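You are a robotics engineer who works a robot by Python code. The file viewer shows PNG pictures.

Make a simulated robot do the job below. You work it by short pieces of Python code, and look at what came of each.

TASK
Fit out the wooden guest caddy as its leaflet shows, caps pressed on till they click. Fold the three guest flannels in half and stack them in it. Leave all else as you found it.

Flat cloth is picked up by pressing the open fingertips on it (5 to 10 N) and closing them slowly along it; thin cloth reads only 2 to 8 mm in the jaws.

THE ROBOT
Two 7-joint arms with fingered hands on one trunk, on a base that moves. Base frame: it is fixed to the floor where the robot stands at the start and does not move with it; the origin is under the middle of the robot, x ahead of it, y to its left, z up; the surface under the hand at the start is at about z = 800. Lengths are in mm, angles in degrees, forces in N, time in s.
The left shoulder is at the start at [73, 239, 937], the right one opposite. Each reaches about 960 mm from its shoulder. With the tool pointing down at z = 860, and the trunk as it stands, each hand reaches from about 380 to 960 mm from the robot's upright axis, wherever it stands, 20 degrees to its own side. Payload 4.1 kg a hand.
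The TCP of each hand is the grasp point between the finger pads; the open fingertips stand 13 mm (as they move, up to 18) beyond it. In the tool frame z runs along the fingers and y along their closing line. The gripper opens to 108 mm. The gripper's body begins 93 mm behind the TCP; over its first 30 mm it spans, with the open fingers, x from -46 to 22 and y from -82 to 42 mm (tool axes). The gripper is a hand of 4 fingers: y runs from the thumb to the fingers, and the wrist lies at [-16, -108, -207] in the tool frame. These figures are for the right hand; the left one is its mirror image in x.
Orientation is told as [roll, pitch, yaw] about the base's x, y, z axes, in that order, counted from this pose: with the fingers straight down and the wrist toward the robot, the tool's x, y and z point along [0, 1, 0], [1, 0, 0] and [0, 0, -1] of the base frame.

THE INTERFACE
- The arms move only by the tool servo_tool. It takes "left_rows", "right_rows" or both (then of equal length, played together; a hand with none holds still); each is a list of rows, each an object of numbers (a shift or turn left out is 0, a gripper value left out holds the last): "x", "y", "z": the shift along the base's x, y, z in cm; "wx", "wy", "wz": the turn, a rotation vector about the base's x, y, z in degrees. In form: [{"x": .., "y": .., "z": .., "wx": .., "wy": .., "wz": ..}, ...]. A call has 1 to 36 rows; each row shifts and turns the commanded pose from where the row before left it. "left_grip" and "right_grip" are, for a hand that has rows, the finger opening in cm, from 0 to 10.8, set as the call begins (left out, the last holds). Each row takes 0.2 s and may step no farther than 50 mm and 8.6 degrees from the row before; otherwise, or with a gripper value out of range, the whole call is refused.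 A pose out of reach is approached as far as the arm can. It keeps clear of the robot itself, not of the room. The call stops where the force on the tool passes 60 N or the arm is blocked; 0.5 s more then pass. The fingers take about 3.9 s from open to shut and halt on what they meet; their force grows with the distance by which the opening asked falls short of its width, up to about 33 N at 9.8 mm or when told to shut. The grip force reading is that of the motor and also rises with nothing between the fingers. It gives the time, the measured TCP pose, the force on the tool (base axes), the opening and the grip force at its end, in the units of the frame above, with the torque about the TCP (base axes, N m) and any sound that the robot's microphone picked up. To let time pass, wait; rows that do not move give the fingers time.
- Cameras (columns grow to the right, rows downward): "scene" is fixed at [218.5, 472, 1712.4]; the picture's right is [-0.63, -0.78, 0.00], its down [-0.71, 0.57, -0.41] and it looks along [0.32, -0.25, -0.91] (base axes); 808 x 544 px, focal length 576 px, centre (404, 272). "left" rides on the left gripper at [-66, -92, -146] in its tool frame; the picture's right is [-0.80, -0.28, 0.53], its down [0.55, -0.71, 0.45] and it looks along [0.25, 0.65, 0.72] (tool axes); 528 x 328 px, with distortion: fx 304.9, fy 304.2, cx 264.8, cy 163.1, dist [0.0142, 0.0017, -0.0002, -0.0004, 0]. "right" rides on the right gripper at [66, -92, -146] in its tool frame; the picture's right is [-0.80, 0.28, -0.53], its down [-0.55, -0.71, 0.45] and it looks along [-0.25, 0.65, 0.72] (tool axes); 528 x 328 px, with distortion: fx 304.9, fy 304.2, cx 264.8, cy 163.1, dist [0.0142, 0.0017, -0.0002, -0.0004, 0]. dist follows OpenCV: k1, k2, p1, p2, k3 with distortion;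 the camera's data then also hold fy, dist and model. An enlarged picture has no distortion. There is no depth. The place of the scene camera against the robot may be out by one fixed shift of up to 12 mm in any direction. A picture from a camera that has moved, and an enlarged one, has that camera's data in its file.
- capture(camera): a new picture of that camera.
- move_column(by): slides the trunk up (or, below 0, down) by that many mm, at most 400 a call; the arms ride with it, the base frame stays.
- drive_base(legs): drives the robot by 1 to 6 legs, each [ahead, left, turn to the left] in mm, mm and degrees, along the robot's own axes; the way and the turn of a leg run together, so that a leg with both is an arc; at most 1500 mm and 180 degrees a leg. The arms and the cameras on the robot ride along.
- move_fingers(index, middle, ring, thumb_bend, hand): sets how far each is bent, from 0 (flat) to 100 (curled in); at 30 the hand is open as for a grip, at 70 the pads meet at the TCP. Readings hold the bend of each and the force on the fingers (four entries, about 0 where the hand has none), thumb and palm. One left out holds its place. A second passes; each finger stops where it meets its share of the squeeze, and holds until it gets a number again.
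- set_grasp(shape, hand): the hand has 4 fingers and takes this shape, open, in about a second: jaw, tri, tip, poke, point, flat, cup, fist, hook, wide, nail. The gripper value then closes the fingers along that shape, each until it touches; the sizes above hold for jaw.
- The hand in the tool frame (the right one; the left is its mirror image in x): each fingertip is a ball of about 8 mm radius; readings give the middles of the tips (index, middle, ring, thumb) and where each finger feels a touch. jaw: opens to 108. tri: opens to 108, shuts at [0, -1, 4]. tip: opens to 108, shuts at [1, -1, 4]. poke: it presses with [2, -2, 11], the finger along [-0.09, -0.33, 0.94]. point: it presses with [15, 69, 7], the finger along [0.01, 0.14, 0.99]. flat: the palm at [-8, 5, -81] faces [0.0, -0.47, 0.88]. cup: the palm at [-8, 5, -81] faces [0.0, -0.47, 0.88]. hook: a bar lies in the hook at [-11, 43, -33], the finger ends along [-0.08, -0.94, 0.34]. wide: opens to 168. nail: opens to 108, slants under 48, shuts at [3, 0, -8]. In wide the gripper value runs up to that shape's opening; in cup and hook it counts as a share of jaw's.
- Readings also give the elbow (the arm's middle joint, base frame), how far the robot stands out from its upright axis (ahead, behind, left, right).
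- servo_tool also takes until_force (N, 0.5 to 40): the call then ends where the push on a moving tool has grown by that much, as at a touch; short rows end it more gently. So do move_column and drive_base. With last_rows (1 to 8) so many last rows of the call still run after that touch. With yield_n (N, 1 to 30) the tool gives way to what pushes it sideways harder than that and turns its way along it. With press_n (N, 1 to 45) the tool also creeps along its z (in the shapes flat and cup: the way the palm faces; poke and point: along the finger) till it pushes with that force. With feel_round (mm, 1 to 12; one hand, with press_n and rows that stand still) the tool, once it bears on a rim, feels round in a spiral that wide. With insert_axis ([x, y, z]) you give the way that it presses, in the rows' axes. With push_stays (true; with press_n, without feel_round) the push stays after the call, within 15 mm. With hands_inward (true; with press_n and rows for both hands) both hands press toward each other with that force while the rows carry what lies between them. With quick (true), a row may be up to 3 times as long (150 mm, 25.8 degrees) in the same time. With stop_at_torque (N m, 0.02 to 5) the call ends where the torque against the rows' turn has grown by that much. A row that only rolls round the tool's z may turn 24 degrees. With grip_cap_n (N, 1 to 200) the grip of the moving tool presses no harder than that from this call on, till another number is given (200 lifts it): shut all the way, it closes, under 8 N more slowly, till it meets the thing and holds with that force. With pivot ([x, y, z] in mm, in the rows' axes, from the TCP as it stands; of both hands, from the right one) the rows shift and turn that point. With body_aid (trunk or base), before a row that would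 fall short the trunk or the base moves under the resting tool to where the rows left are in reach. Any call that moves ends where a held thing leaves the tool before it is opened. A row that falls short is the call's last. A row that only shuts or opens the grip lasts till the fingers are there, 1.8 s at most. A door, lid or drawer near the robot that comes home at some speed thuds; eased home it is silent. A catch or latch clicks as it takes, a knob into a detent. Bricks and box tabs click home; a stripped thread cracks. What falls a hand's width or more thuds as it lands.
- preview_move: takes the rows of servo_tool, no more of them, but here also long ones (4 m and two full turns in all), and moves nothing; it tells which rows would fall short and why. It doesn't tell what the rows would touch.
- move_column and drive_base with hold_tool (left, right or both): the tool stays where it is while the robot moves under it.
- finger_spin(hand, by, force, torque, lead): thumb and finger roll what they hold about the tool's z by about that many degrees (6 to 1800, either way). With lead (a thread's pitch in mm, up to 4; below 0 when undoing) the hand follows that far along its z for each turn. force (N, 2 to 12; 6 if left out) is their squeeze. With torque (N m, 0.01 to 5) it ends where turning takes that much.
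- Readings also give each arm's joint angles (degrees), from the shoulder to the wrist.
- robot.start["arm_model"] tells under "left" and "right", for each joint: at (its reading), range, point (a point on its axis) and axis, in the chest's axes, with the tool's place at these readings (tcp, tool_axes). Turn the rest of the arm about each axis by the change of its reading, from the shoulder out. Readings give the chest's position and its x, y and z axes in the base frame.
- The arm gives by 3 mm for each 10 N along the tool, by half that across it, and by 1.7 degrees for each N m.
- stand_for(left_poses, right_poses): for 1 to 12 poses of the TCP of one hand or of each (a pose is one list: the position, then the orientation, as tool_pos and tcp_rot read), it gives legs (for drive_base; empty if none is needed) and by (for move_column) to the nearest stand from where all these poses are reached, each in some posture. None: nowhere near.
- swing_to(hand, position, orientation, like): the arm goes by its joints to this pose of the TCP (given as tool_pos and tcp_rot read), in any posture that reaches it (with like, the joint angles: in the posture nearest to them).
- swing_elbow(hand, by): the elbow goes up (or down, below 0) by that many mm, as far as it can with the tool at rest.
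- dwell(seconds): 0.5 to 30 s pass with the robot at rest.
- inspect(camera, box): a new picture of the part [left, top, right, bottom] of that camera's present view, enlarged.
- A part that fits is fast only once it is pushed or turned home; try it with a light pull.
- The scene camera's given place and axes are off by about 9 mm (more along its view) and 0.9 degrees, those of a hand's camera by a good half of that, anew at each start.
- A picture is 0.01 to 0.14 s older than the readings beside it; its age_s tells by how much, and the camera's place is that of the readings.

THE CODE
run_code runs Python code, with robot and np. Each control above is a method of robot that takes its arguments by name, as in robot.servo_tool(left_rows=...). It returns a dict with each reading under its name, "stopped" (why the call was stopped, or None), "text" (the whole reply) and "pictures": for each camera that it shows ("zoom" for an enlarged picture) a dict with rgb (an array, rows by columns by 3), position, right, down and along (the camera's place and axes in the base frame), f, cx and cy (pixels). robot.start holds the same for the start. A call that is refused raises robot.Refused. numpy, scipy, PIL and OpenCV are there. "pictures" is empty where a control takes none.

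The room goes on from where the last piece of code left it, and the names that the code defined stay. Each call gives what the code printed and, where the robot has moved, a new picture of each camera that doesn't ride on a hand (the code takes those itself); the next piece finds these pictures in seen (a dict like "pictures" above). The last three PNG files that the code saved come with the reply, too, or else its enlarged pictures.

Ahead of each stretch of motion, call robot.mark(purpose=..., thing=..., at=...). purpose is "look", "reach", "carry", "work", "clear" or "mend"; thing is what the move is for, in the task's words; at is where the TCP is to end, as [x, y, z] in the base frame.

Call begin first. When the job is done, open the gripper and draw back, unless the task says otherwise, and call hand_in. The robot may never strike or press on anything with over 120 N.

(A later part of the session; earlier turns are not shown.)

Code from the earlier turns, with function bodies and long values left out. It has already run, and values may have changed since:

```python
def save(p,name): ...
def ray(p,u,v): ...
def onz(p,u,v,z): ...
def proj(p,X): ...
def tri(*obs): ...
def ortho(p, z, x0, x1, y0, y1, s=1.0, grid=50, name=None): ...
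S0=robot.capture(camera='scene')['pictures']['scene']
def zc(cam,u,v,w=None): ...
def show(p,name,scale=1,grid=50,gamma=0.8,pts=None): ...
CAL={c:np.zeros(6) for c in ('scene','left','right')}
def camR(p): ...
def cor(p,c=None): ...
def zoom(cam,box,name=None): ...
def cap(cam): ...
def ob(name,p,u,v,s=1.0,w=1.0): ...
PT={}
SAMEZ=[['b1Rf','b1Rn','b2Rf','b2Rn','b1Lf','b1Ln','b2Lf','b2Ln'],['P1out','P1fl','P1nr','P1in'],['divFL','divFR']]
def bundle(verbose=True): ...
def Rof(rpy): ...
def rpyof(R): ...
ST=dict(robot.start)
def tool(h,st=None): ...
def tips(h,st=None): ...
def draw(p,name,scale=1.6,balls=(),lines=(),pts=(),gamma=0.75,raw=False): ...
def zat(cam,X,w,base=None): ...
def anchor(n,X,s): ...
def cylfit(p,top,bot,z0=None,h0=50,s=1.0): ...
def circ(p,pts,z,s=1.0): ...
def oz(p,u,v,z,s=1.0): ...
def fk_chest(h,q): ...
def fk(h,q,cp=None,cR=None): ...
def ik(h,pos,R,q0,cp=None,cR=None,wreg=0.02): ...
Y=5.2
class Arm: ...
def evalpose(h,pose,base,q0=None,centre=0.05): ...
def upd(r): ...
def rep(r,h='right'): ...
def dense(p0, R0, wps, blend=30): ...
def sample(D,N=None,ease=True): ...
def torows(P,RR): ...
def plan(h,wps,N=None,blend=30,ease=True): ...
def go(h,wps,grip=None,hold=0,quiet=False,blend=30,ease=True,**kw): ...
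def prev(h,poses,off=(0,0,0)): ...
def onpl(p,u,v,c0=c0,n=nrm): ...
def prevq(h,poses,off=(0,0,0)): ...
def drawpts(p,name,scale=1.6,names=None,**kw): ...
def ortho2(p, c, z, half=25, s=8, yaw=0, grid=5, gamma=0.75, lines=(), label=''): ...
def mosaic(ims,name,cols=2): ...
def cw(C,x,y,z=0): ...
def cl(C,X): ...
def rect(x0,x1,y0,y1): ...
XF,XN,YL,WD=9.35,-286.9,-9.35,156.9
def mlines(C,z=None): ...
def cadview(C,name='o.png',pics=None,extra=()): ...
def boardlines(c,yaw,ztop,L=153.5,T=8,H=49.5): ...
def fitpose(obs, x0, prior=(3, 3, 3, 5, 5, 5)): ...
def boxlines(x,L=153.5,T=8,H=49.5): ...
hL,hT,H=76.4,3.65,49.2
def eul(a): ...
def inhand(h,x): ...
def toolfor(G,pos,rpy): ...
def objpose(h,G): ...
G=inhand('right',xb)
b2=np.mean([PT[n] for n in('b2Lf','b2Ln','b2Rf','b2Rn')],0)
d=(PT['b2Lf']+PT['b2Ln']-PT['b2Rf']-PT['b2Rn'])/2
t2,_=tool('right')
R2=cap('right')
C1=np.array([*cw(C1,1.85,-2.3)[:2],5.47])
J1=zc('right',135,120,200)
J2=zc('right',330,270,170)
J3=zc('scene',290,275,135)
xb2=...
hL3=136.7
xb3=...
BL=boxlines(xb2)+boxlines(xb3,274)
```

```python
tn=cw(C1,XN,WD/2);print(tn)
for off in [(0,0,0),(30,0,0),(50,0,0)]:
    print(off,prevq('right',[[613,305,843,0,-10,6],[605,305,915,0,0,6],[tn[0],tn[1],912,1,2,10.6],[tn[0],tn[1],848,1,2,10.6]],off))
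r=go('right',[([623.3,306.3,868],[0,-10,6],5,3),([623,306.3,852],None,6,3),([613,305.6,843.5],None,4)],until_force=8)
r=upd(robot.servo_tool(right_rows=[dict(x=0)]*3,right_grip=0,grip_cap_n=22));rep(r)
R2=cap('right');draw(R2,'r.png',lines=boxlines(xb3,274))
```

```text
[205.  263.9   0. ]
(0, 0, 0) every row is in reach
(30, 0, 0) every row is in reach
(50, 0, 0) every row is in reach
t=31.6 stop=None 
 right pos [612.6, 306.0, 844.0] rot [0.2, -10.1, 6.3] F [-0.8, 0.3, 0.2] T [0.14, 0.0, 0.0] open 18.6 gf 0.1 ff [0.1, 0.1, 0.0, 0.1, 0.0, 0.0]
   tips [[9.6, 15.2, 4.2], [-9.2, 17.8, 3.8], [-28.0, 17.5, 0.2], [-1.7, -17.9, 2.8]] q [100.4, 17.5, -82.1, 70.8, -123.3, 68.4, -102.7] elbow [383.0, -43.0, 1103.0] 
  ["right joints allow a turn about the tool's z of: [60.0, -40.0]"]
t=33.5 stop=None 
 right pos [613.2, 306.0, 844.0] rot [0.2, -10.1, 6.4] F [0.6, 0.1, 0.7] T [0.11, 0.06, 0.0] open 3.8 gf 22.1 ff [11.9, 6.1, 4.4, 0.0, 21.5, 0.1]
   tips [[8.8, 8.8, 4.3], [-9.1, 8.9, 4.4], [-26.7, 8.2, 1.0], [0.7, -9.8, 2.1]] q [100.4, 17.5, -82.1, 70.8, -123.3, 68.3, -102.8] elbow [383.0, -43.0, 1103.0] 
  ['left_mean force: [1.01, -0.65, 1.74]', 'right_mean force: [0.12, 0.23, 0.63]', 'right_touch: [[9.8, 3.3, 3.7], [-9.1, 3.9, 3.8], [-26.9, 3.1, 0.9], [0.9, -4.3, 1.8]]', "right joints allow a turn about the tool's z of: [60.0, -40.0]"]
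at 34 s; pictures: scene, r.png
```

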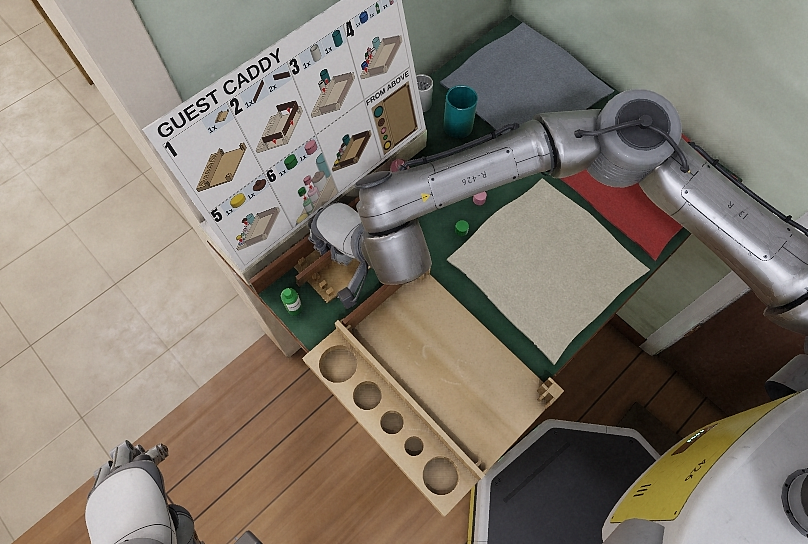

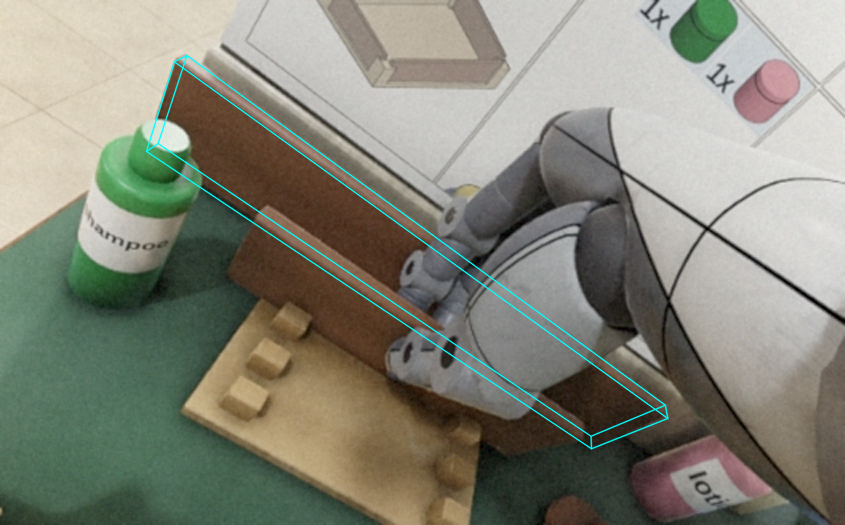

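```python
robot.mark(purpose='carry',thing='second short side board',at=[tn[0],tn[1],849])
t,R=tool('right')
pA,RA_=toolfor(G,[tn[0],tn[1],919],[0,0,C1[2]])
r=go('right',[(t+[-3.5,0,22],None,10,8),([600,303,920],[0,-6,8],20,25),([260,270,920],RA_,40,25),(pA,RA_,15)],hold=1)
xb=objpose('right',G);print(xb)
BL=boxlines(xb)
K1=zc('right',140,190,230);draw(K1,'a.png',lines=BL+mlines(C1))
K2=zc('right',320,260,200);draw(K2,'b.png',lines=BL+mlines(C1))
K3=zat('scene',xb[:3],200,S0);draw(K3,'c.png',1.2,lines=BL+mlines(C1))
```

```text
t=37.8 stop=None 
 right pos [204.6, 262.8, 907.8] rot [0.7, 2.0, 10.3] F [-0.3, 1.7, -0.9] T [0.17, -0.02, -0.16] open 2.9 gf 22.0 ff [11.9, 5.8, 2.0, 0.0, 19.7, 0.1]
   tips [[6.8, 10.0, 3.7], [-9.1, 7.5, 4.6], [-28.0, 6.1, 0.2], [1.5, -8.3, 2.8]] q [116.1, 14.7, -67.5, 123.4, -98.3, 97.8, -56.5] elbow [342.0, 6.0, 1203.0] 
  ['right_touch: [[7.9, 4.9, 3.2], [-9.2, 2.3, 3.8], [-26.6, -0.1, -0.5], [0.0, -3.5, 3.5]]', "right joints allow a turn about the tool's z of: [0.0, -90.0]"]
[204.2 263.2 919.7  -0.4   0.1   5.2]
at 38 s; pictures: scene, a.png, b.png, c.png
```

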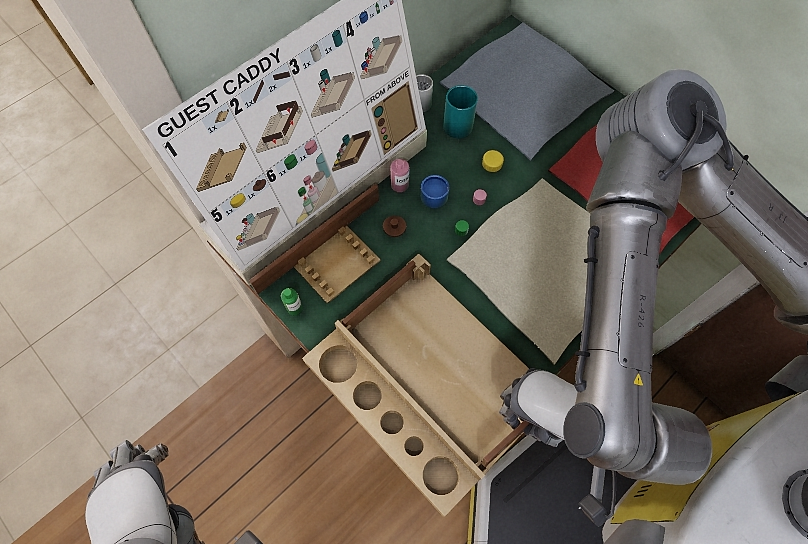

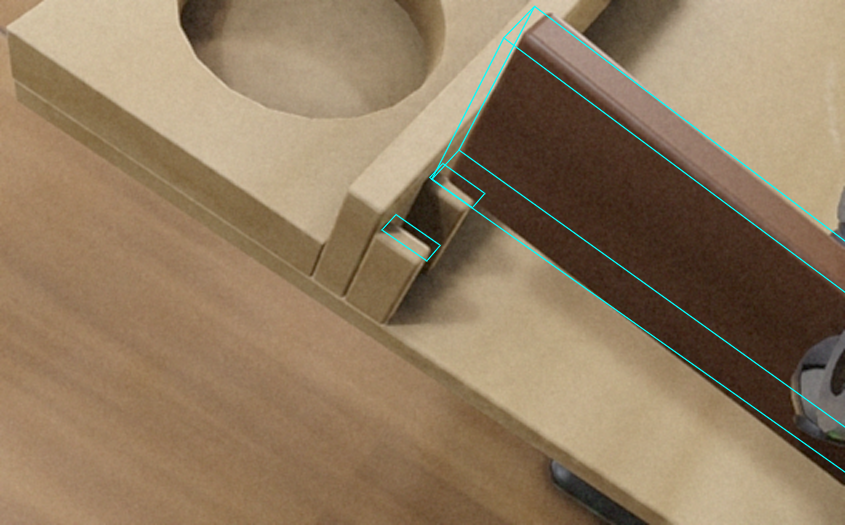

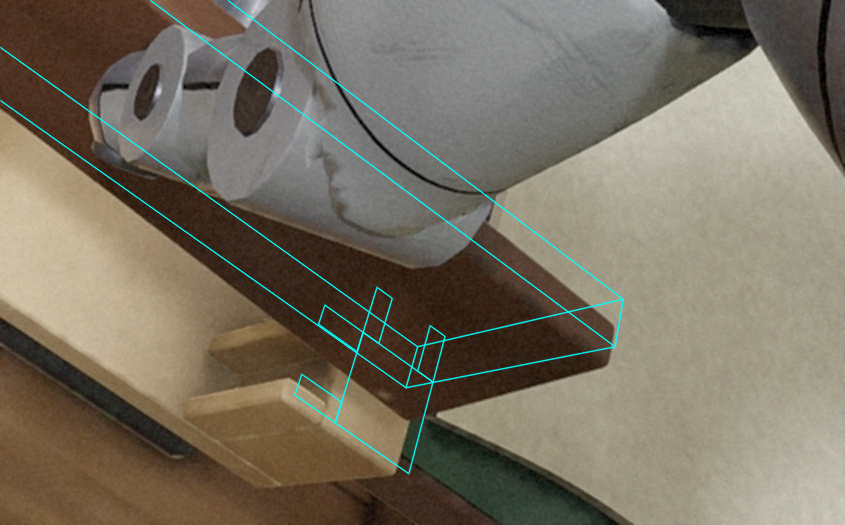

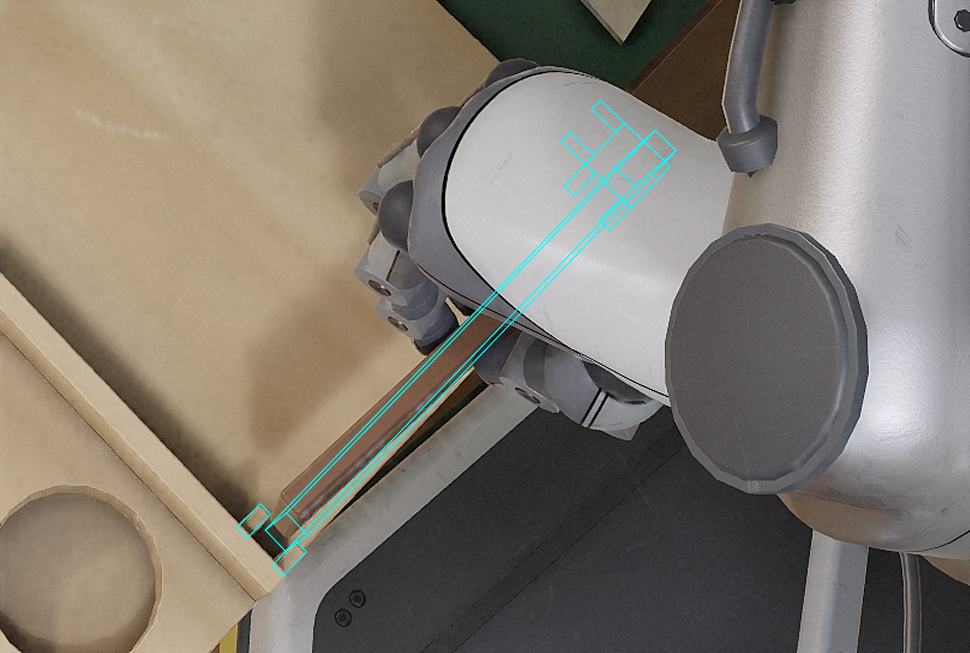

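```python
M1=zat('right',cw(C1,XN,WD,855),110);show(M1,'a.png',1.6)
M2=zat('right',cw(C1,XN,0,850),120);show(M2,'b.png',1.6)
M3=zat('scene',cw(C1,XN,WD+20,855),135,S0);show(M3,'c.png',1.3)
```

```text
at 38 s; pictures: a.png, b.png, c.png
```

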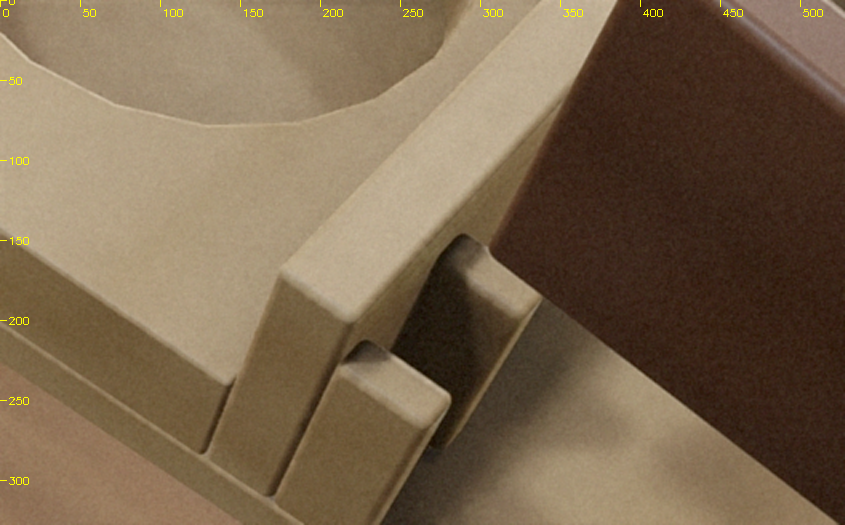

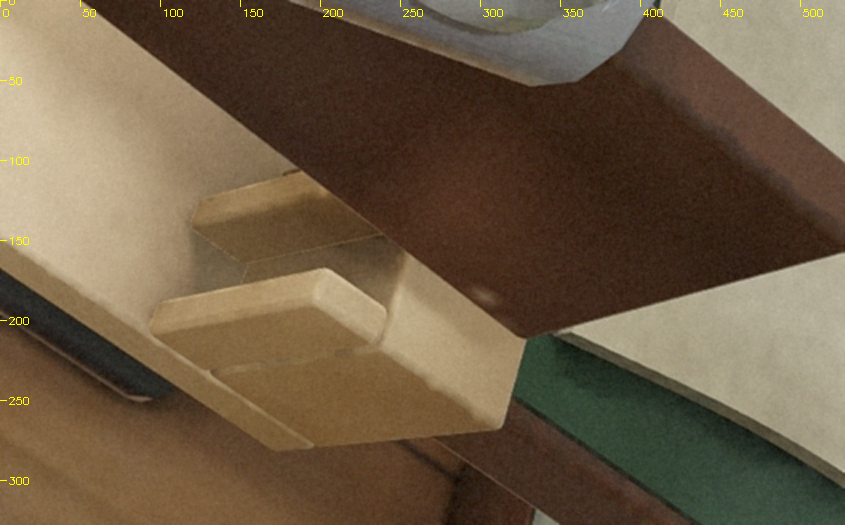

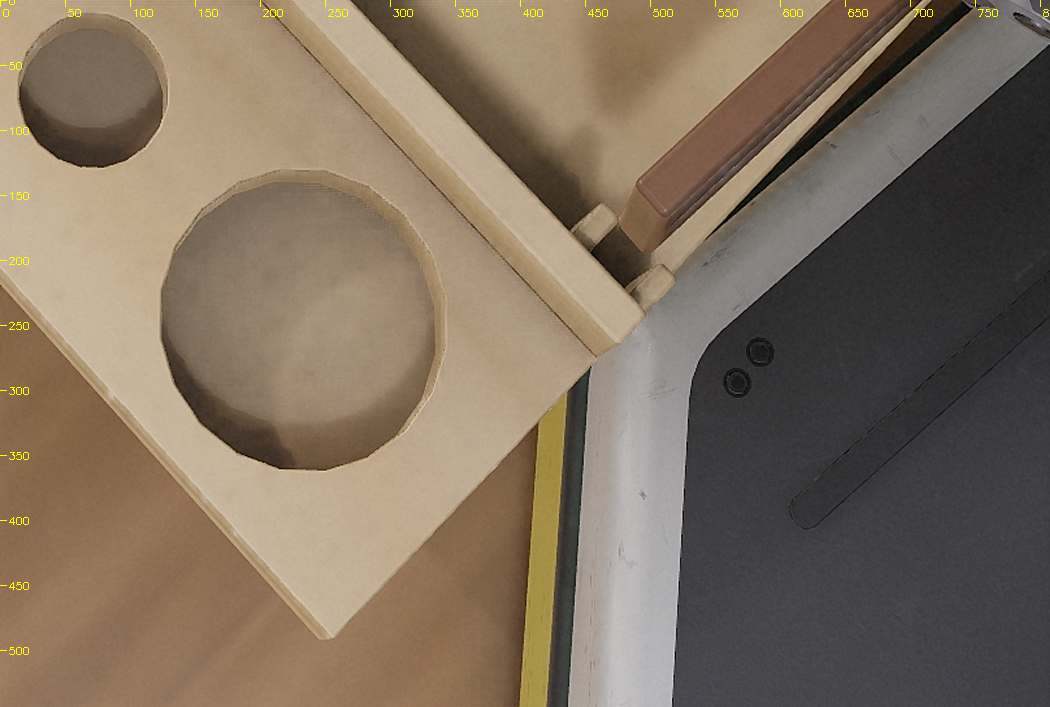

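```python
for n,a_,b_ in [('divNL',(280,272),(617,343)),('divNR',(348,324),(646,314)),('divNb',(231,387),(597,357)),('tabNo',(426,431),(677,278)),('tabNf',(452,397),(661,262)),('tabIn',(517,320),(618,219))]:
    ob(n,M1,*a_,1.6);ob(n,M3,*b_,1.3)
ob('rackNL',K1,7,28,1.6);ob('rackNL',M3,332,638,1.3)
SAMEZ[:]=[['b1Rf','b1Rn','b2Rf','b2Rn','b1Lf','b1Ln','b2Lf','b2Ln'],['P1out','P1fl','P1nr','P1in','tabNo','tabNf','tabIn'],['divFL','divFR','divNL','divNR'],['divFb','divNb','rackNL']]
bundle()
ZP=PT['tabNo'][2]
for n in ('tabNo','tabNf','tabIn','divNR'): print(n,cl(C1,PT[n]))
for uv in [(502,429),(380,347),(312,302),(328,266)]: print(cl(C1,oz(M2,*uv,ZP,1.6)))
xb=fitpose([(K1,551,13,1.6,(hT,hL,0)),(K1,526,43,1.6,(-hT,hL,0)),(M1,489,249,1.6,(-hT,hL,-H)),(K2,608,366,1.6,(-hT,-hL,0)),(K2,613,327,1.6,(hT,-hL,0)),(M2,525,338,1.6,(-hT,-hL,-H)),(M3,636,180,1.3,(hT,hL,0)),(M3,665,215,1.3,(-hT,hL,0)),(M3,646,255,1.3,(-hT,hL,-H))],xb)
print(xb)
```

```text
scene [9.58, 8.03, -8.36, -0.0, -0.49, -0.82] sd [3.39, 2.64, 1.71, 0.16, 0.2, 0.07]
left [0.95, -0.44, 1.33, 0.29, 0.25, 0.32] sd [1.32, 1.42, 2.13, 0.26, 0.22, 0.12]
right [0.95, 5.73, -9.27, -0.1, 0.08, 0.03] sd [0.96, 1.02, 1.85, 0.05, 0.06, 0.05]
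P1fl [553.5 199.5 849.2] sd [1.6 0.9 1.7] [('s', 0.3), ('r', 0.2), ('r', 0.2)]
P1in [534.9 197.7 849.2] sd [1.6 0.9 1.7] [('s', 0.2), ('r', 0.1), ('r', 0.1)]
P1nr [536.4 179.2 849.3] sd [1.6 0.9 1.7] [('s', 0.2), ('r', 0.2), ('r', 0.1)]
P1out [555.1 180.8 849.3] sd [1.6 0.9 1.7] [('s', 0.3), ('r', 0.2), ('r', 0.3)]
b1Lf [579.8 377.5 853.1] sd [1.6 0.9 1.6] [('s', 0.1), ('l', 0.4), ('r', 0.2), ('r', 0.1)]
b1Ln [572.5 377.3 853.1] sd [1.6 0.9 1.6] [('s', 0.4), ('l', 0.9), ('r', 0.1), ('r', 0.3)]
b1Rf [593.3 225.2 853.4] sd [1.6 0.9 1.6] [('s', 0.3), ('r', 0.5), ('r', 0.1)]
b1Rn [586.4 224.7 853.4] sd [1.6 0.9 1.6] [('s', 0.3), ('r', 0.3), ('r', 0.2), ('r', 0.2)]
b2Lf [617.5 381.2 853.2] sd [1.7 0.9 1.6] [('s', 0.4), ('l', 0.1), ('r', 0.1), ('r', 0.1)]
b2Ln [610.  380.8 853.2] sd [1.7 0.9 1.6] [('s', 0.2), ('l', 0.3), ('r', 0.4), ('r', 0.3)]
b2Rf [631.3 229.2 853.3] sd [1.6 0.9 1.6] [('s', 0.1), ('r', 0.1)]
b2Rn [623.8 228.5 853.3] sd [1.6 0.9 1.6] [('s', 0.2), ('r', 0.1)]
blk [577.9 255.9 817.9] sd [1.6 0.9 1.6] [('s', 0.3), ('r', 0.4), ('l', 0.3), ('s', 0.3), ('r', 0.1), ('r', 0.1)]
clothFL [497.7 149.9 802.1] sd [1.6 0.9 2.4] [('s', 0.3), ('r', 0.2)]
divFL [540.2 363.4 859. ] sd [1.6 0.9 1.7] [('s', 0.2), ('l', 0.1), ('r', 0.3)]
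divFR [540.5 356.  859. ] sd [1.6 0.9 1.7] [('s', 0.1), ('l', 0.4), ('r', 0.3)]
divFb [539.6 364.1 830.8] sd [1.7 1.  1.8] [('s', 0.5), ('l', 0.5)]
divNL [187.8 348.4 858.9] sd [1.5 1.  1.7] [('r', 0.2), ('s', 0.2)]
divNR [188.2 341.1 858.9] sd [1.5 1.  1.7] [('r', 0.3), ('s', 0.3)]
divNb [187.9 348.9 830.8] sd [1.5 1.  1.8] [('r', 0.1), ('s', 0.1)]
gbot [585.8 408.7 873.8] sd [1.7 0.9 1.8] [('s', 0.3), ('l', 0.3), ('r', 0.2)]
gcap [527.2  90.1 815.3] sd [1.9 1.2 3.6] [('s', 0.4), ('r', 0.3)]
knob [603.4 183.  825.3] sd [1.6 0.9 1.7] [('s', 0.1), ('r', 0.2), ('r', 0.1), ('r', 0.2), ('r', 0.2)]
lf1 [727.8 118.3 951.5] sd [1.8 1.  1.7] [('r', 0.3), ('s', 0.3)]
lf2 [721.3 117.9 930.5] sd [1.8 1.  1.7] [('r', 0.1), ('s', 0.1)]
lf3 [717.3 117.5 912.4] sd [1.8 1.  1.8] [('r', 0.1), ('s', 0.0)]
lf4 [712.7 117.4 897.9] sd [1.8 1.  1.8] [('r', 0.1), ('s', 0.1)]
rackNL [181.5 418.1 830.7] sd [1.5 1.  1.8] [('r', 0.5), ('s', 0.7)]
st1 [570.5 240.4 805.7] sd [1.6 0.9 1.6] [('s', 0.5), ('r', 0.3), ('r', 0.1), ('l', 0.3), ('r', 0.1), ('r', 0.2)]
tL0 [511.1 494.8 982.6] sd [1.7 1.1 1.6] [('l', 0.1)]
tL1 [512.  513.7 981.6] sd [1.5 1.2 1.5] [('l', 0.0)]
tL2 [512.1 531.2 986.7] sd [1.5 1.3 1.5] [('l', 0.0)]
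tR0 [612.1  98.4 951.2] sd [1.5 1.  1.5] [('r', 0.4), ('s', 0.5)]
tR1 [611.8  79.8 952.1] sd [1.6 1.2 1.5] [('r', 0.0)]
tabIn [203.7 332.7 849.1] sd [1.5 1.  1.7] [('r', 0.4), ('s', 0.3)]
tabNf [193.3 331.5 849.2] sd [1.5 1.  1.7] [('r', 0.2), ('s', 0.2)]
tabNo [189.3 331.  849.2] sd [1.5 1.  1.7] [('r', 0.2), ('s', 0.2)]
tabNo [-296.1  146.7]
tabNf [-292.   146.9]
tabIn [-281.6  147.1]
divNR [-296.2  156.9]
[-296.3  -17.2]
[-296.6    1.3]
[-296.7   11.3]
[-292.1   10.8]
res mm [ 0.7  0.2  0.3 -0.5 -0.3  1.6  0.4  0.4  0.8 -0.2 -1.6 -0.2 -0.1  0.6  0.   0.3 -0.7 -0.3] sd [0.2 0.2 0.4 0.2 0.4 0.1]
[206.5 260.6 916.6  -0.8   2.9   2.6]
at 38 s; pictures: none, as the robot has not moved
```

```python
anchor('b1Lf',[578.4,np.nan,np.nan],0.4)
bundle(False);print({c:np.round(v,2).tolist() for c,v in CAL.items()})
ZP=PT['tabNo'][2];print(ZP,PT['clothFL'],PT['divNb'],PT['divNR'])
Lc=np.array([cl(C1,PT[n]) for n in ('tabNo','tabNf','tabIn','divNR')]);Rc=np.array([cl(C1,oz(M2,*uv,ZP,1.6)) for uv in [(502,429),(380,347),(312,302),(328,266)]]);print(Lc,Rc)
xl=(Lc[1,0]+Lc[2,0])/2;xr=Rc[3,0]+5.2;yl=Lc[3,1];yr=Rc[1,1]
tn=cw(C1,(xl+xr)/2,(yl+yr)/2);yawn=C1[2]-np.degrees((xl-xr)/150);print(tn,yawn)
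H=48.5
xb=fitpose([(K1,551,13,1.6,(hT,hL,0)),(K1,526,43,1.6,(-hT,hL,0)),(M1,489,249,1.6,(-hT,hL,-H)),(K2,608,366,1.6,(-hT,-hL,0)),(K2,613,327,1.6,(hT,-hL,0)),(M2,525,338,1.6,(-hT,-hL,-H)),(M3,636,180,1.3,(hT,hL,0)),(M3,665,215,1.3,(-hT,hL,0)),(M3,646,255,1.3,(-hT,hL,-H))],xb)
print(xb)
G2=inhand('right',xb)
p1,R1_=toolfor(G2,[tn[0],tn[1],913],[0,0,yawn]);p2,_=toolfor(G2,[tn[0],tn[1],902],[0,0,yawn]);print(p2,rpyof(R1_))
r=go('right',[(p1,R1_,3,2),(p2,R1_,5)],hold=1)
xb=objpose('right',G2);print(xb)
BL=boxlines(xb)
K1=zat('right',cw(C1,XN,WD,860),130);draw(K1,'a.png',lines=BL+mlines(C1))
K2=zat('right',cw(C1,XN,0,860),130);draw(K2,'b.png',lines=BL+mlines(C1))
K3=zat('scene',cw(C1,XN,WD,860),135,S0);draw(K3,'c.png',1.2)
```

```text
{'scene': [10.07, 8.1, -9.23, -0.03, -0.47, -0.85], 'left': [0.92, -0.24, 0.25, 0.27, 0.28, 0.33], 'right': [0.9, 6.2, -10.53, -0.11, 0.1, 0.02]}
849.9538635052938 [496.5 149.9 803.1] [186.8 348.6 831.5] [187.1 340.9 859.7]
[[-297.2  146.6]
 [-293.2  146.8]
 [-282.8  146.9]
 [-297.4  156.8]] [[-297.5  -17.3]
 [-297.7    1.2]
 [-297.8   11.2]
 [-293.2   10.7]]
[203.8 264.4   0. ] 5.451753560387464
res mm [ 0.7  0.3  0.3 -0.5 -0.2  1.4  0.3  0.3  0.7 -0.2 -1.2 -0.2 -0.2  0.6  0.   0.3 -0.6 -0.2] sd [0.2 0.2 0.4 0.2 0.4 0.1]
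[205.4 260.3 917.2  -0.8   3.2   2.6]
[203.4 267.  892.6] [ 1.1 -1.2 13.1]
t=40.3 stop=None 
 right pos [204.8, 264.5, 896.4] rot [0.7, 1.1, 11.1] F [1.1, -1.3, 0.2] T [0.41, 0.15, 0.17] open 3.2 gf 22.1 ff [11.8, 5.6, 2.1, 0.1, 19.4, 0.1]
   tips [[6.8, 10.0, 3.7], [-9.1, 7.5, 4.6], [-28.0, 6.1, 0.2], [1.5, -8.3, 2.8]] q [132.6, 17.8, -81.7, 124.2, -93.4, 76.9, -52.8] elbow [281.0, 15.0, 1294.0] 
  ['right_touch: [[7.2, 4.2, 4.3], [-9.2, 2.4, 3.0], [-26.2, 0.1, 0.0], [-0.2, -4.1, 3.0]]', "right joints allow a turn about the tool's z of: [0.0, -90.0]"]
[205.5 262.  905.8  -0.7   2.3   3.4]
at 40 s; pictures: scene, a.png, b.png, c.png
```

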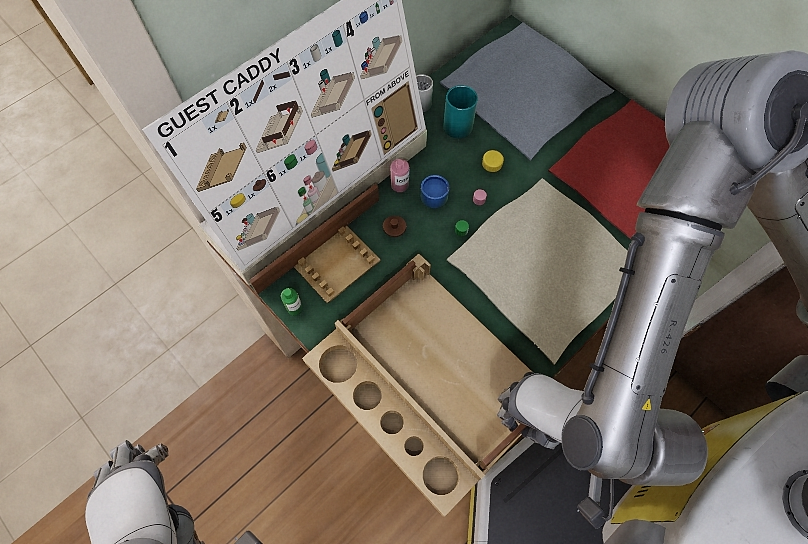

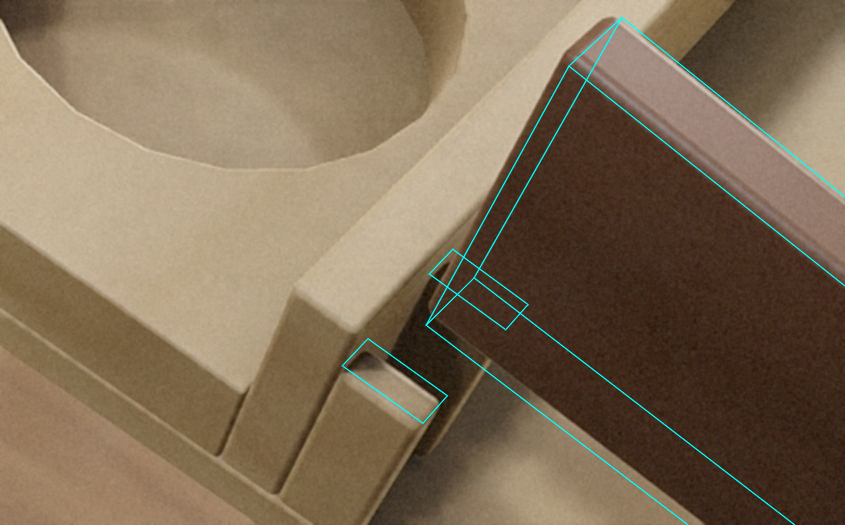

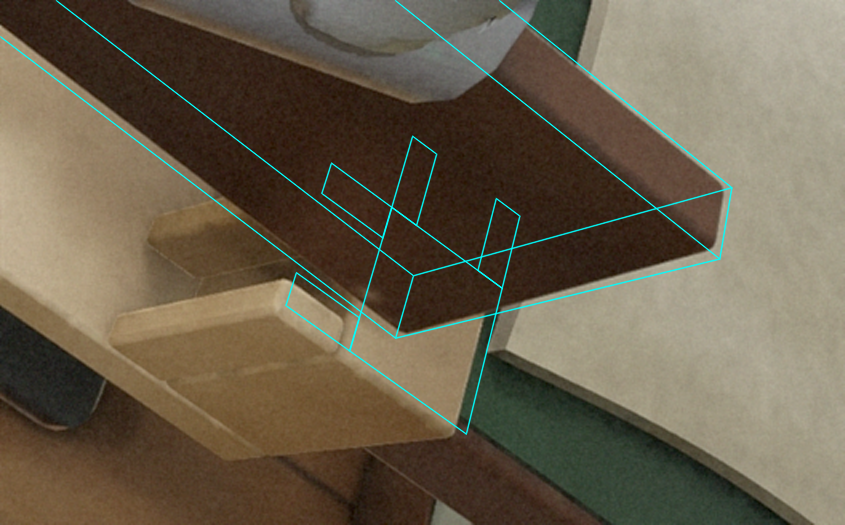

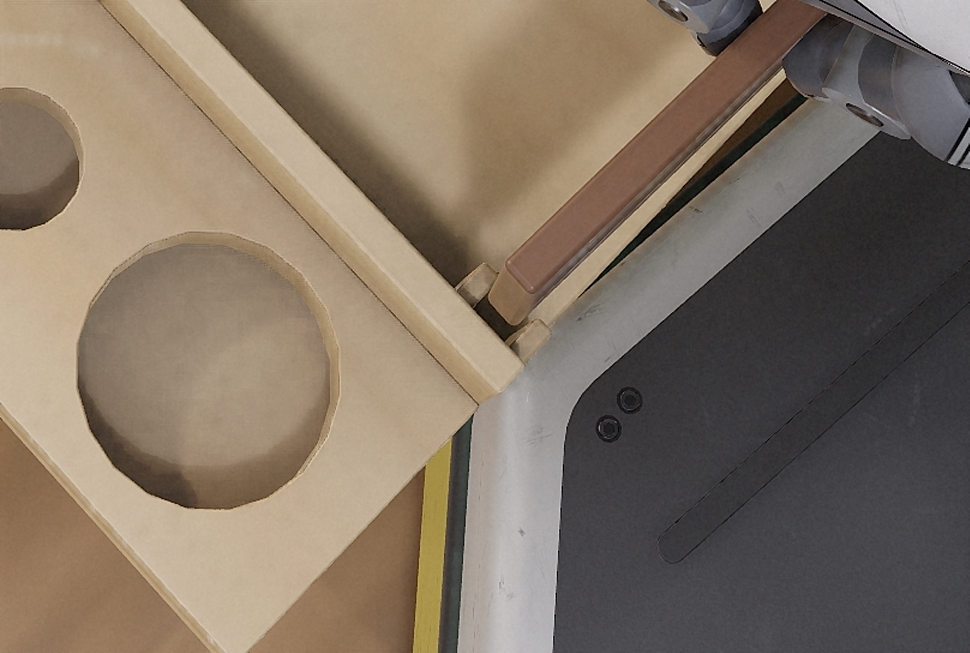

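```python
print(ST['text'])
def prevb(h,poses,leg,dz=0,hold=True):
    # preview as if the base had made this leg
    b=np.array([*ST['chest position'][:2],0]);hd=ST['robot x, y, heading'][2]
    sh=eul([0,0,hd])@np.array([leg[0],leg[1],0]);Ri=eul([0,0,-leg[2]])
    out=[]
    for p in poses:
        X=Ri@(np.array(p[:3],float)-b-sh)+b-[0,0,dz];out.append([*X,*rpyof(Ri@Rof(p[3:]))])
    return prevq(h,out)
A_=[[203.4,267,892,1,-1,13],[203.4,267,848,1,-1,13],[203.4,267,912,1,-1,13],[652,309,900,0,-10,6],[652,309,842,0,-10,6],[652,309,915,0,-10,6],[360,190,915,0,0,Y-85],[360,190,848,0,0,Y-85],[360,190,915,0,0,Y-85]]
B_=[[400,250,950,0,0,5],[707,-54,920,0,0,0],[707,-54,865,0,0,0],[453,408,950,0,0,0],[453,408,880,0,0,0],[792,-30,920,0,0,0],[792,-30,850,0,0,0],[386,402,950,0,0,65],[386,402,865,0,0,65],[584,408,920,0,0,0],[584,408,865,0,0,0],[227,388,900,0,0,30],[227,388,840,0,0,30]]
for leg,dz in [((-35,0,0),0),((-20,0,15),0),((-30,0,20),0),((-30,-20,25),0),((-40,0,25),0),((-30,20,15),0)]:
    print(leg,dz,'\n ',prevb('right',A_,leg,dz),'\n ',prevb('right',B_,leg,dz))
```

```text
clock: 40.3
left_tool_pos: [365.0, 643.4, 1065.9]
left_tcp_rot: [0.0, 0.4, 0.0]
left_force: [-0.1, -0.2, 0.7]
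left_ft_torque: [-0.02, 0.03, -0.04]
left_opening: 107.5
left_gripper_force: 0.0
left_shape: jaw
left_bend: [30.0, 30.0, 30.0, 30.0]
left_finger forces: [0.0, 0.0, 0.0, 0.1, 0.1, 0.0]
left_fingertips: [[-8.6, 60.6, 4.5], [10.5, 62.6, 4.3], [28.3, 62.1, -0.4], [8.0, -61.6, 1.9]]
left_joint angles: [8.5, 89.9, 38.3, 122.2, 93.8, -99.0, 34.3]
left_elbow: [28.0, 760.0, 1040.0]
right_tool_pos: [204.8, 264.5, 896.4]
right_tcp_rot: [0.7, 1.1, 11.1]
right_force: [1.1, -1.3, 0.2]
right_ft_torque: [0.41, 0.15, 0.17]
right_opening: 3.2
right_gripper_force: 22.1
right_shape: jaw
right_bend: [68.0, 70.0, 70.0, 68.0]
right_finger forces: [11.8, 5.6, 2.1, 0.1, 19.4, 0.1]
right_fingertips: [[6.8, 10.0, 3.7], [-9.1, 7.5, 4.6], [-28.0, 6.1, 0.2], [1.5, -8.3, 2.8]]
right_touch: [[7.2, 4.2, 4.3], [-9.2, 2.4, 3.0], [-26.2, 0.1, 0.0], [-0.2, -4.1, 3.0]]
right_joint angles: [132.6, 17.8, -81.7, 124.2, -93.4, 76.9, -52.8]
right_elbow: [281.0, 15.0, 1294.0]
right joints allow a turn about the tool's z of: [0.0, -90.0]
trunk travel left (down, up): [-523.0, 417.0]
robot x, y, heading: [-88.9, 143.4, -0.1]
stands out: [530.0, 290.0, 700.0, 300.0]
chest position: [-81.6, 142.5, 1016.1]
chest axes: [[1.0, -0.0004, -0.0026], [0.0004, 1.0, -0.0028], [0.0026, 0.0028, 1.0]]
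(-35, 0, 0) 0 
  every row is in reach 
  right hand would fall short: row 6, 10, 11 (row 6: joint 7 at its end (1 is at the shoulder); short by 10.0 mm and 0.0 degrees; another posture of the
(-20, 0, 15) 0 
  every row is in reach 
  every row is in reach
(-30, 0, 20) 0 
  every row is in reach 
  every row is in reach
(-30, -20, 25) 0 
  every row is in reach 
  every row is in reach
(-40, 0, 25) 0 
  every row is in reach 
  every row is in reach
(-30, 20, 15) 0 
  every row is in reach 
  every row is in reach
at 40 s; pictures: scene
```

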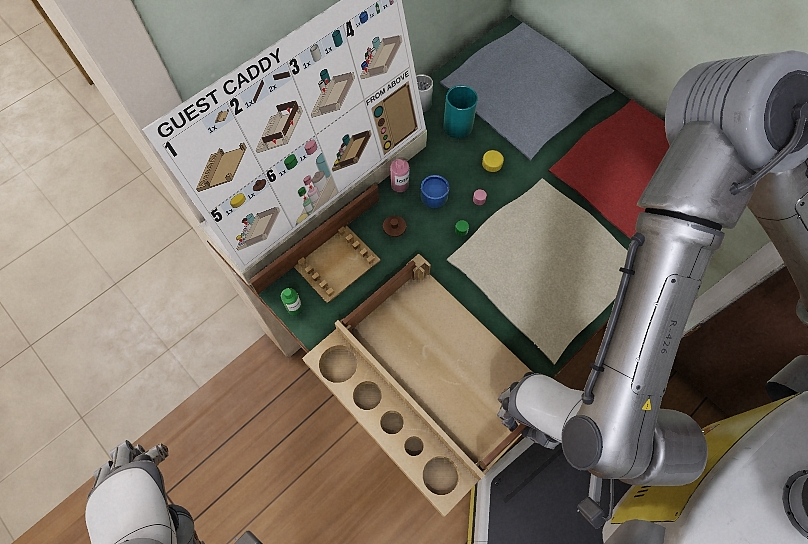

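```python
r=upd(robot.drive_base(legs=[[-40,0,20]],hold_tool='right'));rep(r,'both');print(r['robot x, y, heading'],r['chest position'])
print(objpose('right',G2))
```

```text
t=44.4 stop=None 
 left pos [126.1, 759.9, 1066.0] rot [0.0, 0.4, 20.1] F [2.2, -0.7, 0.9] T [0.06, 0.41, -0.02] open 107.5 gf 0.0 ff [0.0, 0.1, 0.0, 0.0, 0.1, 0.0]
   tips [[-8.6, 60.6, 4.5], [10.5, 62.6, 4.3], [28.3, 62.1, -0.4], [8.0, -61.6, 1.9]] q [8.4, 89.8, 38.4, 122.1, 93.7, -99.1, 34.2] elbow [-231.0, 754.0, 1039.0]
 right pos [204.4, 264.5, 896.7] rot [0.7, 1.1, 11.3] F [-1.1, 1.4, -1.3] T [-0.1, -0.12, -0.04] open 3.8 gf 22.1 ff [11.0, 5.1, 3.0, 0.1, 19.1, 0.0]
   tips [[9.0, 9.3, 4.4], [-9.1, 7.5, 4.6], [-27.0, 6.6, 0.0], [1.0, -10.9, 1.6]] q [128.3, 32.7, -89.5, 132.1, -92.1, 81.0, -45.4] elbow [315.0, 49.0, 1295.0] 
  ['right_touch: [[10.1, 4.3, 5.1], [-8.6, 2.5, 3.6], [-27.1, 1.1, 0.4], [0.4, -5.4, 2.6]]']
[-122.4, 132.0, 20.0] [-121.3, 135.8, 1016.1]
[205.1 262.  906.1  -0.7   2.3   3.6]
at 44 s; pictures: scene
```

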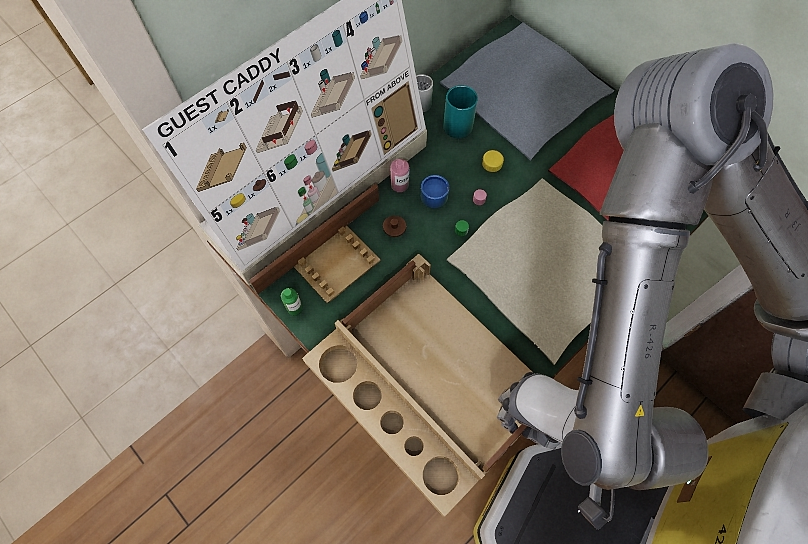

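```python
r=go('right',[(p2+[0,0,0.5],R1_,2)],hold=2)
xb=objpose('right',G2);print(xb,tn)
BL=boxlines(xb,H=48.5)
C1n=np.array([*cw(C1,-1.1,0.5)[:2],C1[2]])
K1=zat('right',cw(C1,XN,WD,870),150);draw(K1,'a.png',lines=BL+mlines(C1n))
K2=zat('right',cw(C1,XN,0,870),150);draw(K2,'b.png',lines=BL+mlines(C1n))
K3=zat('scene',cw(C1,XN,WD,860),135,S0);draw(K3,'c.png',1.2,lines=BL+mlines(C1n))
```

```text
t=46.1 stop=None 
 right pos [203.3, 266.7, 893.5] rot [1.0, -1.2, 13.0] F [1.3, -2.0, -0.7] T [0.23, -0.03, 0.17] open 3.2 gf 22.1 ff [11.6, 5.2, 2.8, 0.0, 19.5, 0.0]
   tips [[9.6, 9.1, 4.5], [-9.1, 7.5, 4.6], [-27.2, 5.7, 0.6], [1.6, -10.4, 2.1]] q [129.0, 31.1, -89.7, 133.2, -94.5, 81.5, -43.4] elbow [310.0, 60.0, 1297.0] 
  ['left_mean force: [1.49, 0.09, 0.95]', 'right_mean force: [1.12, -1.57, -0.93]', 'right_touch: [[10.3, 4.0, 3.7], [-8.6, 1.4, 3.9], [-27.0, 1.5, 0.5], [0.2, -4.9, 3.1]]', "right joints allow a turn about the tool's z of: [280.0, -80.0]"]
[203.7 264.1 902.9  -0.1   0.    5.3] [203.8 264.4   0. ]
at 46 s; pictures: scene, a.png, b.png, c.png
```

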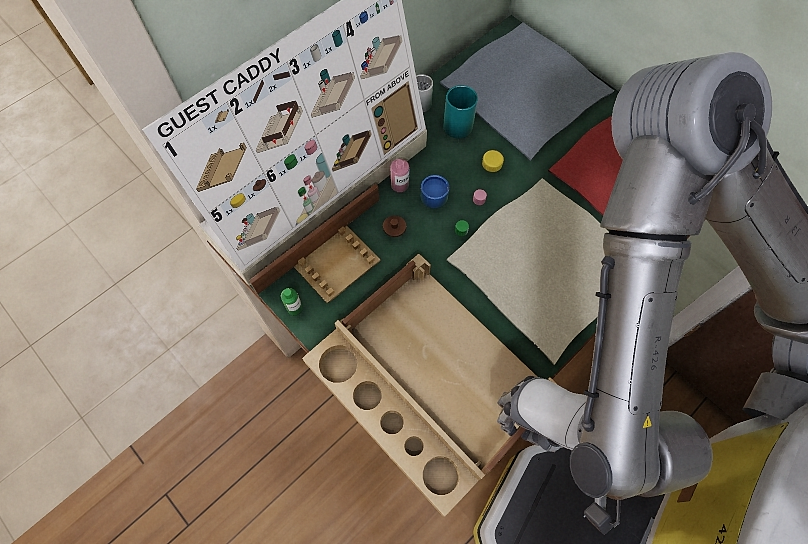

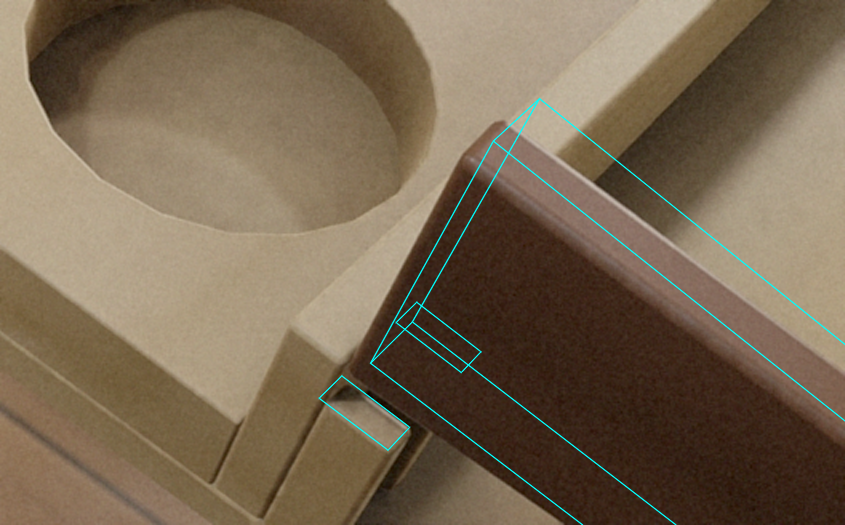

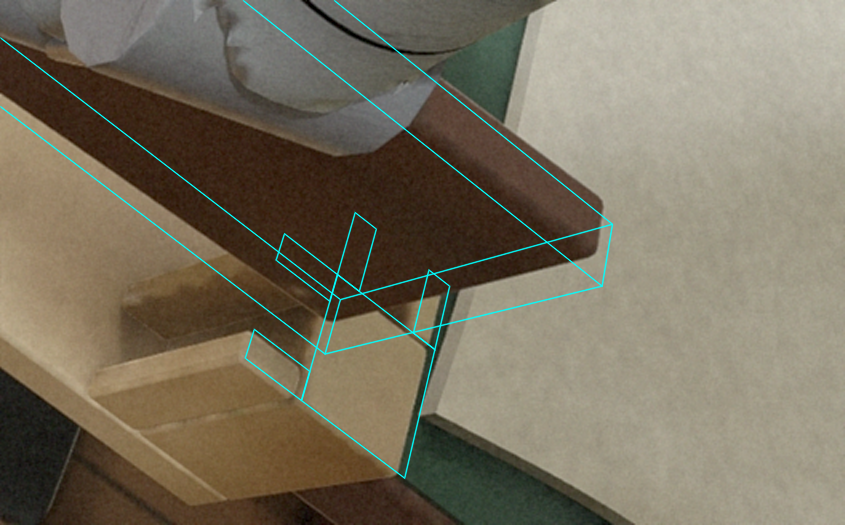

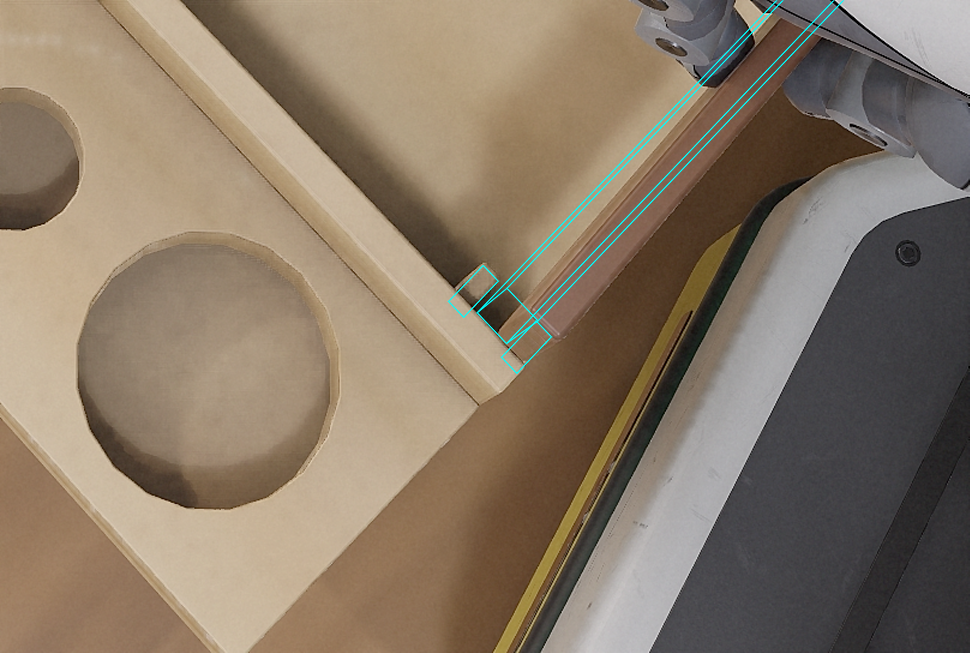

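```python
xb=fitpose([(K1,503,119,1.6,(hT,hL,0)),(K1,462,155,1.6,(-hT,hL,0)),(K1,351,373,1.6,(-hT,hL,-H)),(K2,603,199,1.6,(hT,-hL,0)),(K2,597,255,1.6,(-hT,-hL,0)),(K2,328,322,1.6,(-hT,-hL,-H)),(K3,531,313,1.2,(hT,hL,0)),(K3,557,341,1.2,(-hT,hL,0)),(K3,499,333,1.2,(hT,hL,-H))],xb)
print(xb)
G2=inhand('right',xb)
p2,R1_=toolfor(G2,[tn[0],tn[1],901.5],[0,0,yawn]);print(p2,rpyof(R1_))
r=go('right',[(p2,R1_,1.2)],hold=2)
xb=objpose('right',G2);print(xb,tn)
BL=boxlines(xb,H=48.5)
K1=zat('right',cw(C1,XN,WD,870),150);draw(K1,'a.png',lines=BL+mlines(C1n))
K2=zat('right',cw(C1,XN,0,870),150);draw(K2,'b.png',lines=BL+mlines(C1n))
K3=zat('scene',cw(C1,XN,WD,860),135,S0);draw(K3,'c.png',1.2)
```

```text
res mm [ 0.3 -0.2  0.3  0.6 -0.6  0.5  0.7  0.1  0.4  0.2 -0.5 -0.3 -0.5 -0.   0.3  0.1 -1.4  0.2] sd [0.2 0.2 0.3 0.2 0.4 0.1]
[202.2 264.7 903.7   0.4  -1.1   8.4]
[204.8 266.2 891.2] [ 0.7 -0.1 10.1]
t=47.8 stop=None 
 right pos [204.4, 266.5, 890.9] rot [0.8, -0.3, 10.4] F [0.4, -0.2, -0.7] T [0.19, 0.09, 0.15] open 4.2 gf 22.2 ff [10.7, 5.1, 2.3, 0.0, 18.1, 0.0]
   tips [[8.1, 8.7, 3.8], [-9.1, 7.5, 4.6], [-27.2, 5.7, 0.6], [1.3, -10.5, 2.2]] q [128.6, 30.7, -90.1, 132.2, -93.3, 81.9, -42.4] elbow [311.0, 62.0, 1294.0] 
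  ['left_mean force: [2.56, -1.96, 0.68]', 'right_mean force: [0.29, -0.25, -0.7]', 'right_touch: [[8.0, 4.0, 3.6], [-9.4, 2.4, 4.1], [-27.1, 0.3, 0.1], [-0.7, -4.5, 2.0]]', "right joints allow a turn about the tool's z of: [280.0, -90.0]"]
[203.3 264.7 901.2   0.1  -0.2   5.8] [203.8 264.4   0. ]
at 48 s; pictures: scene, a.png, b.png, c.png
```

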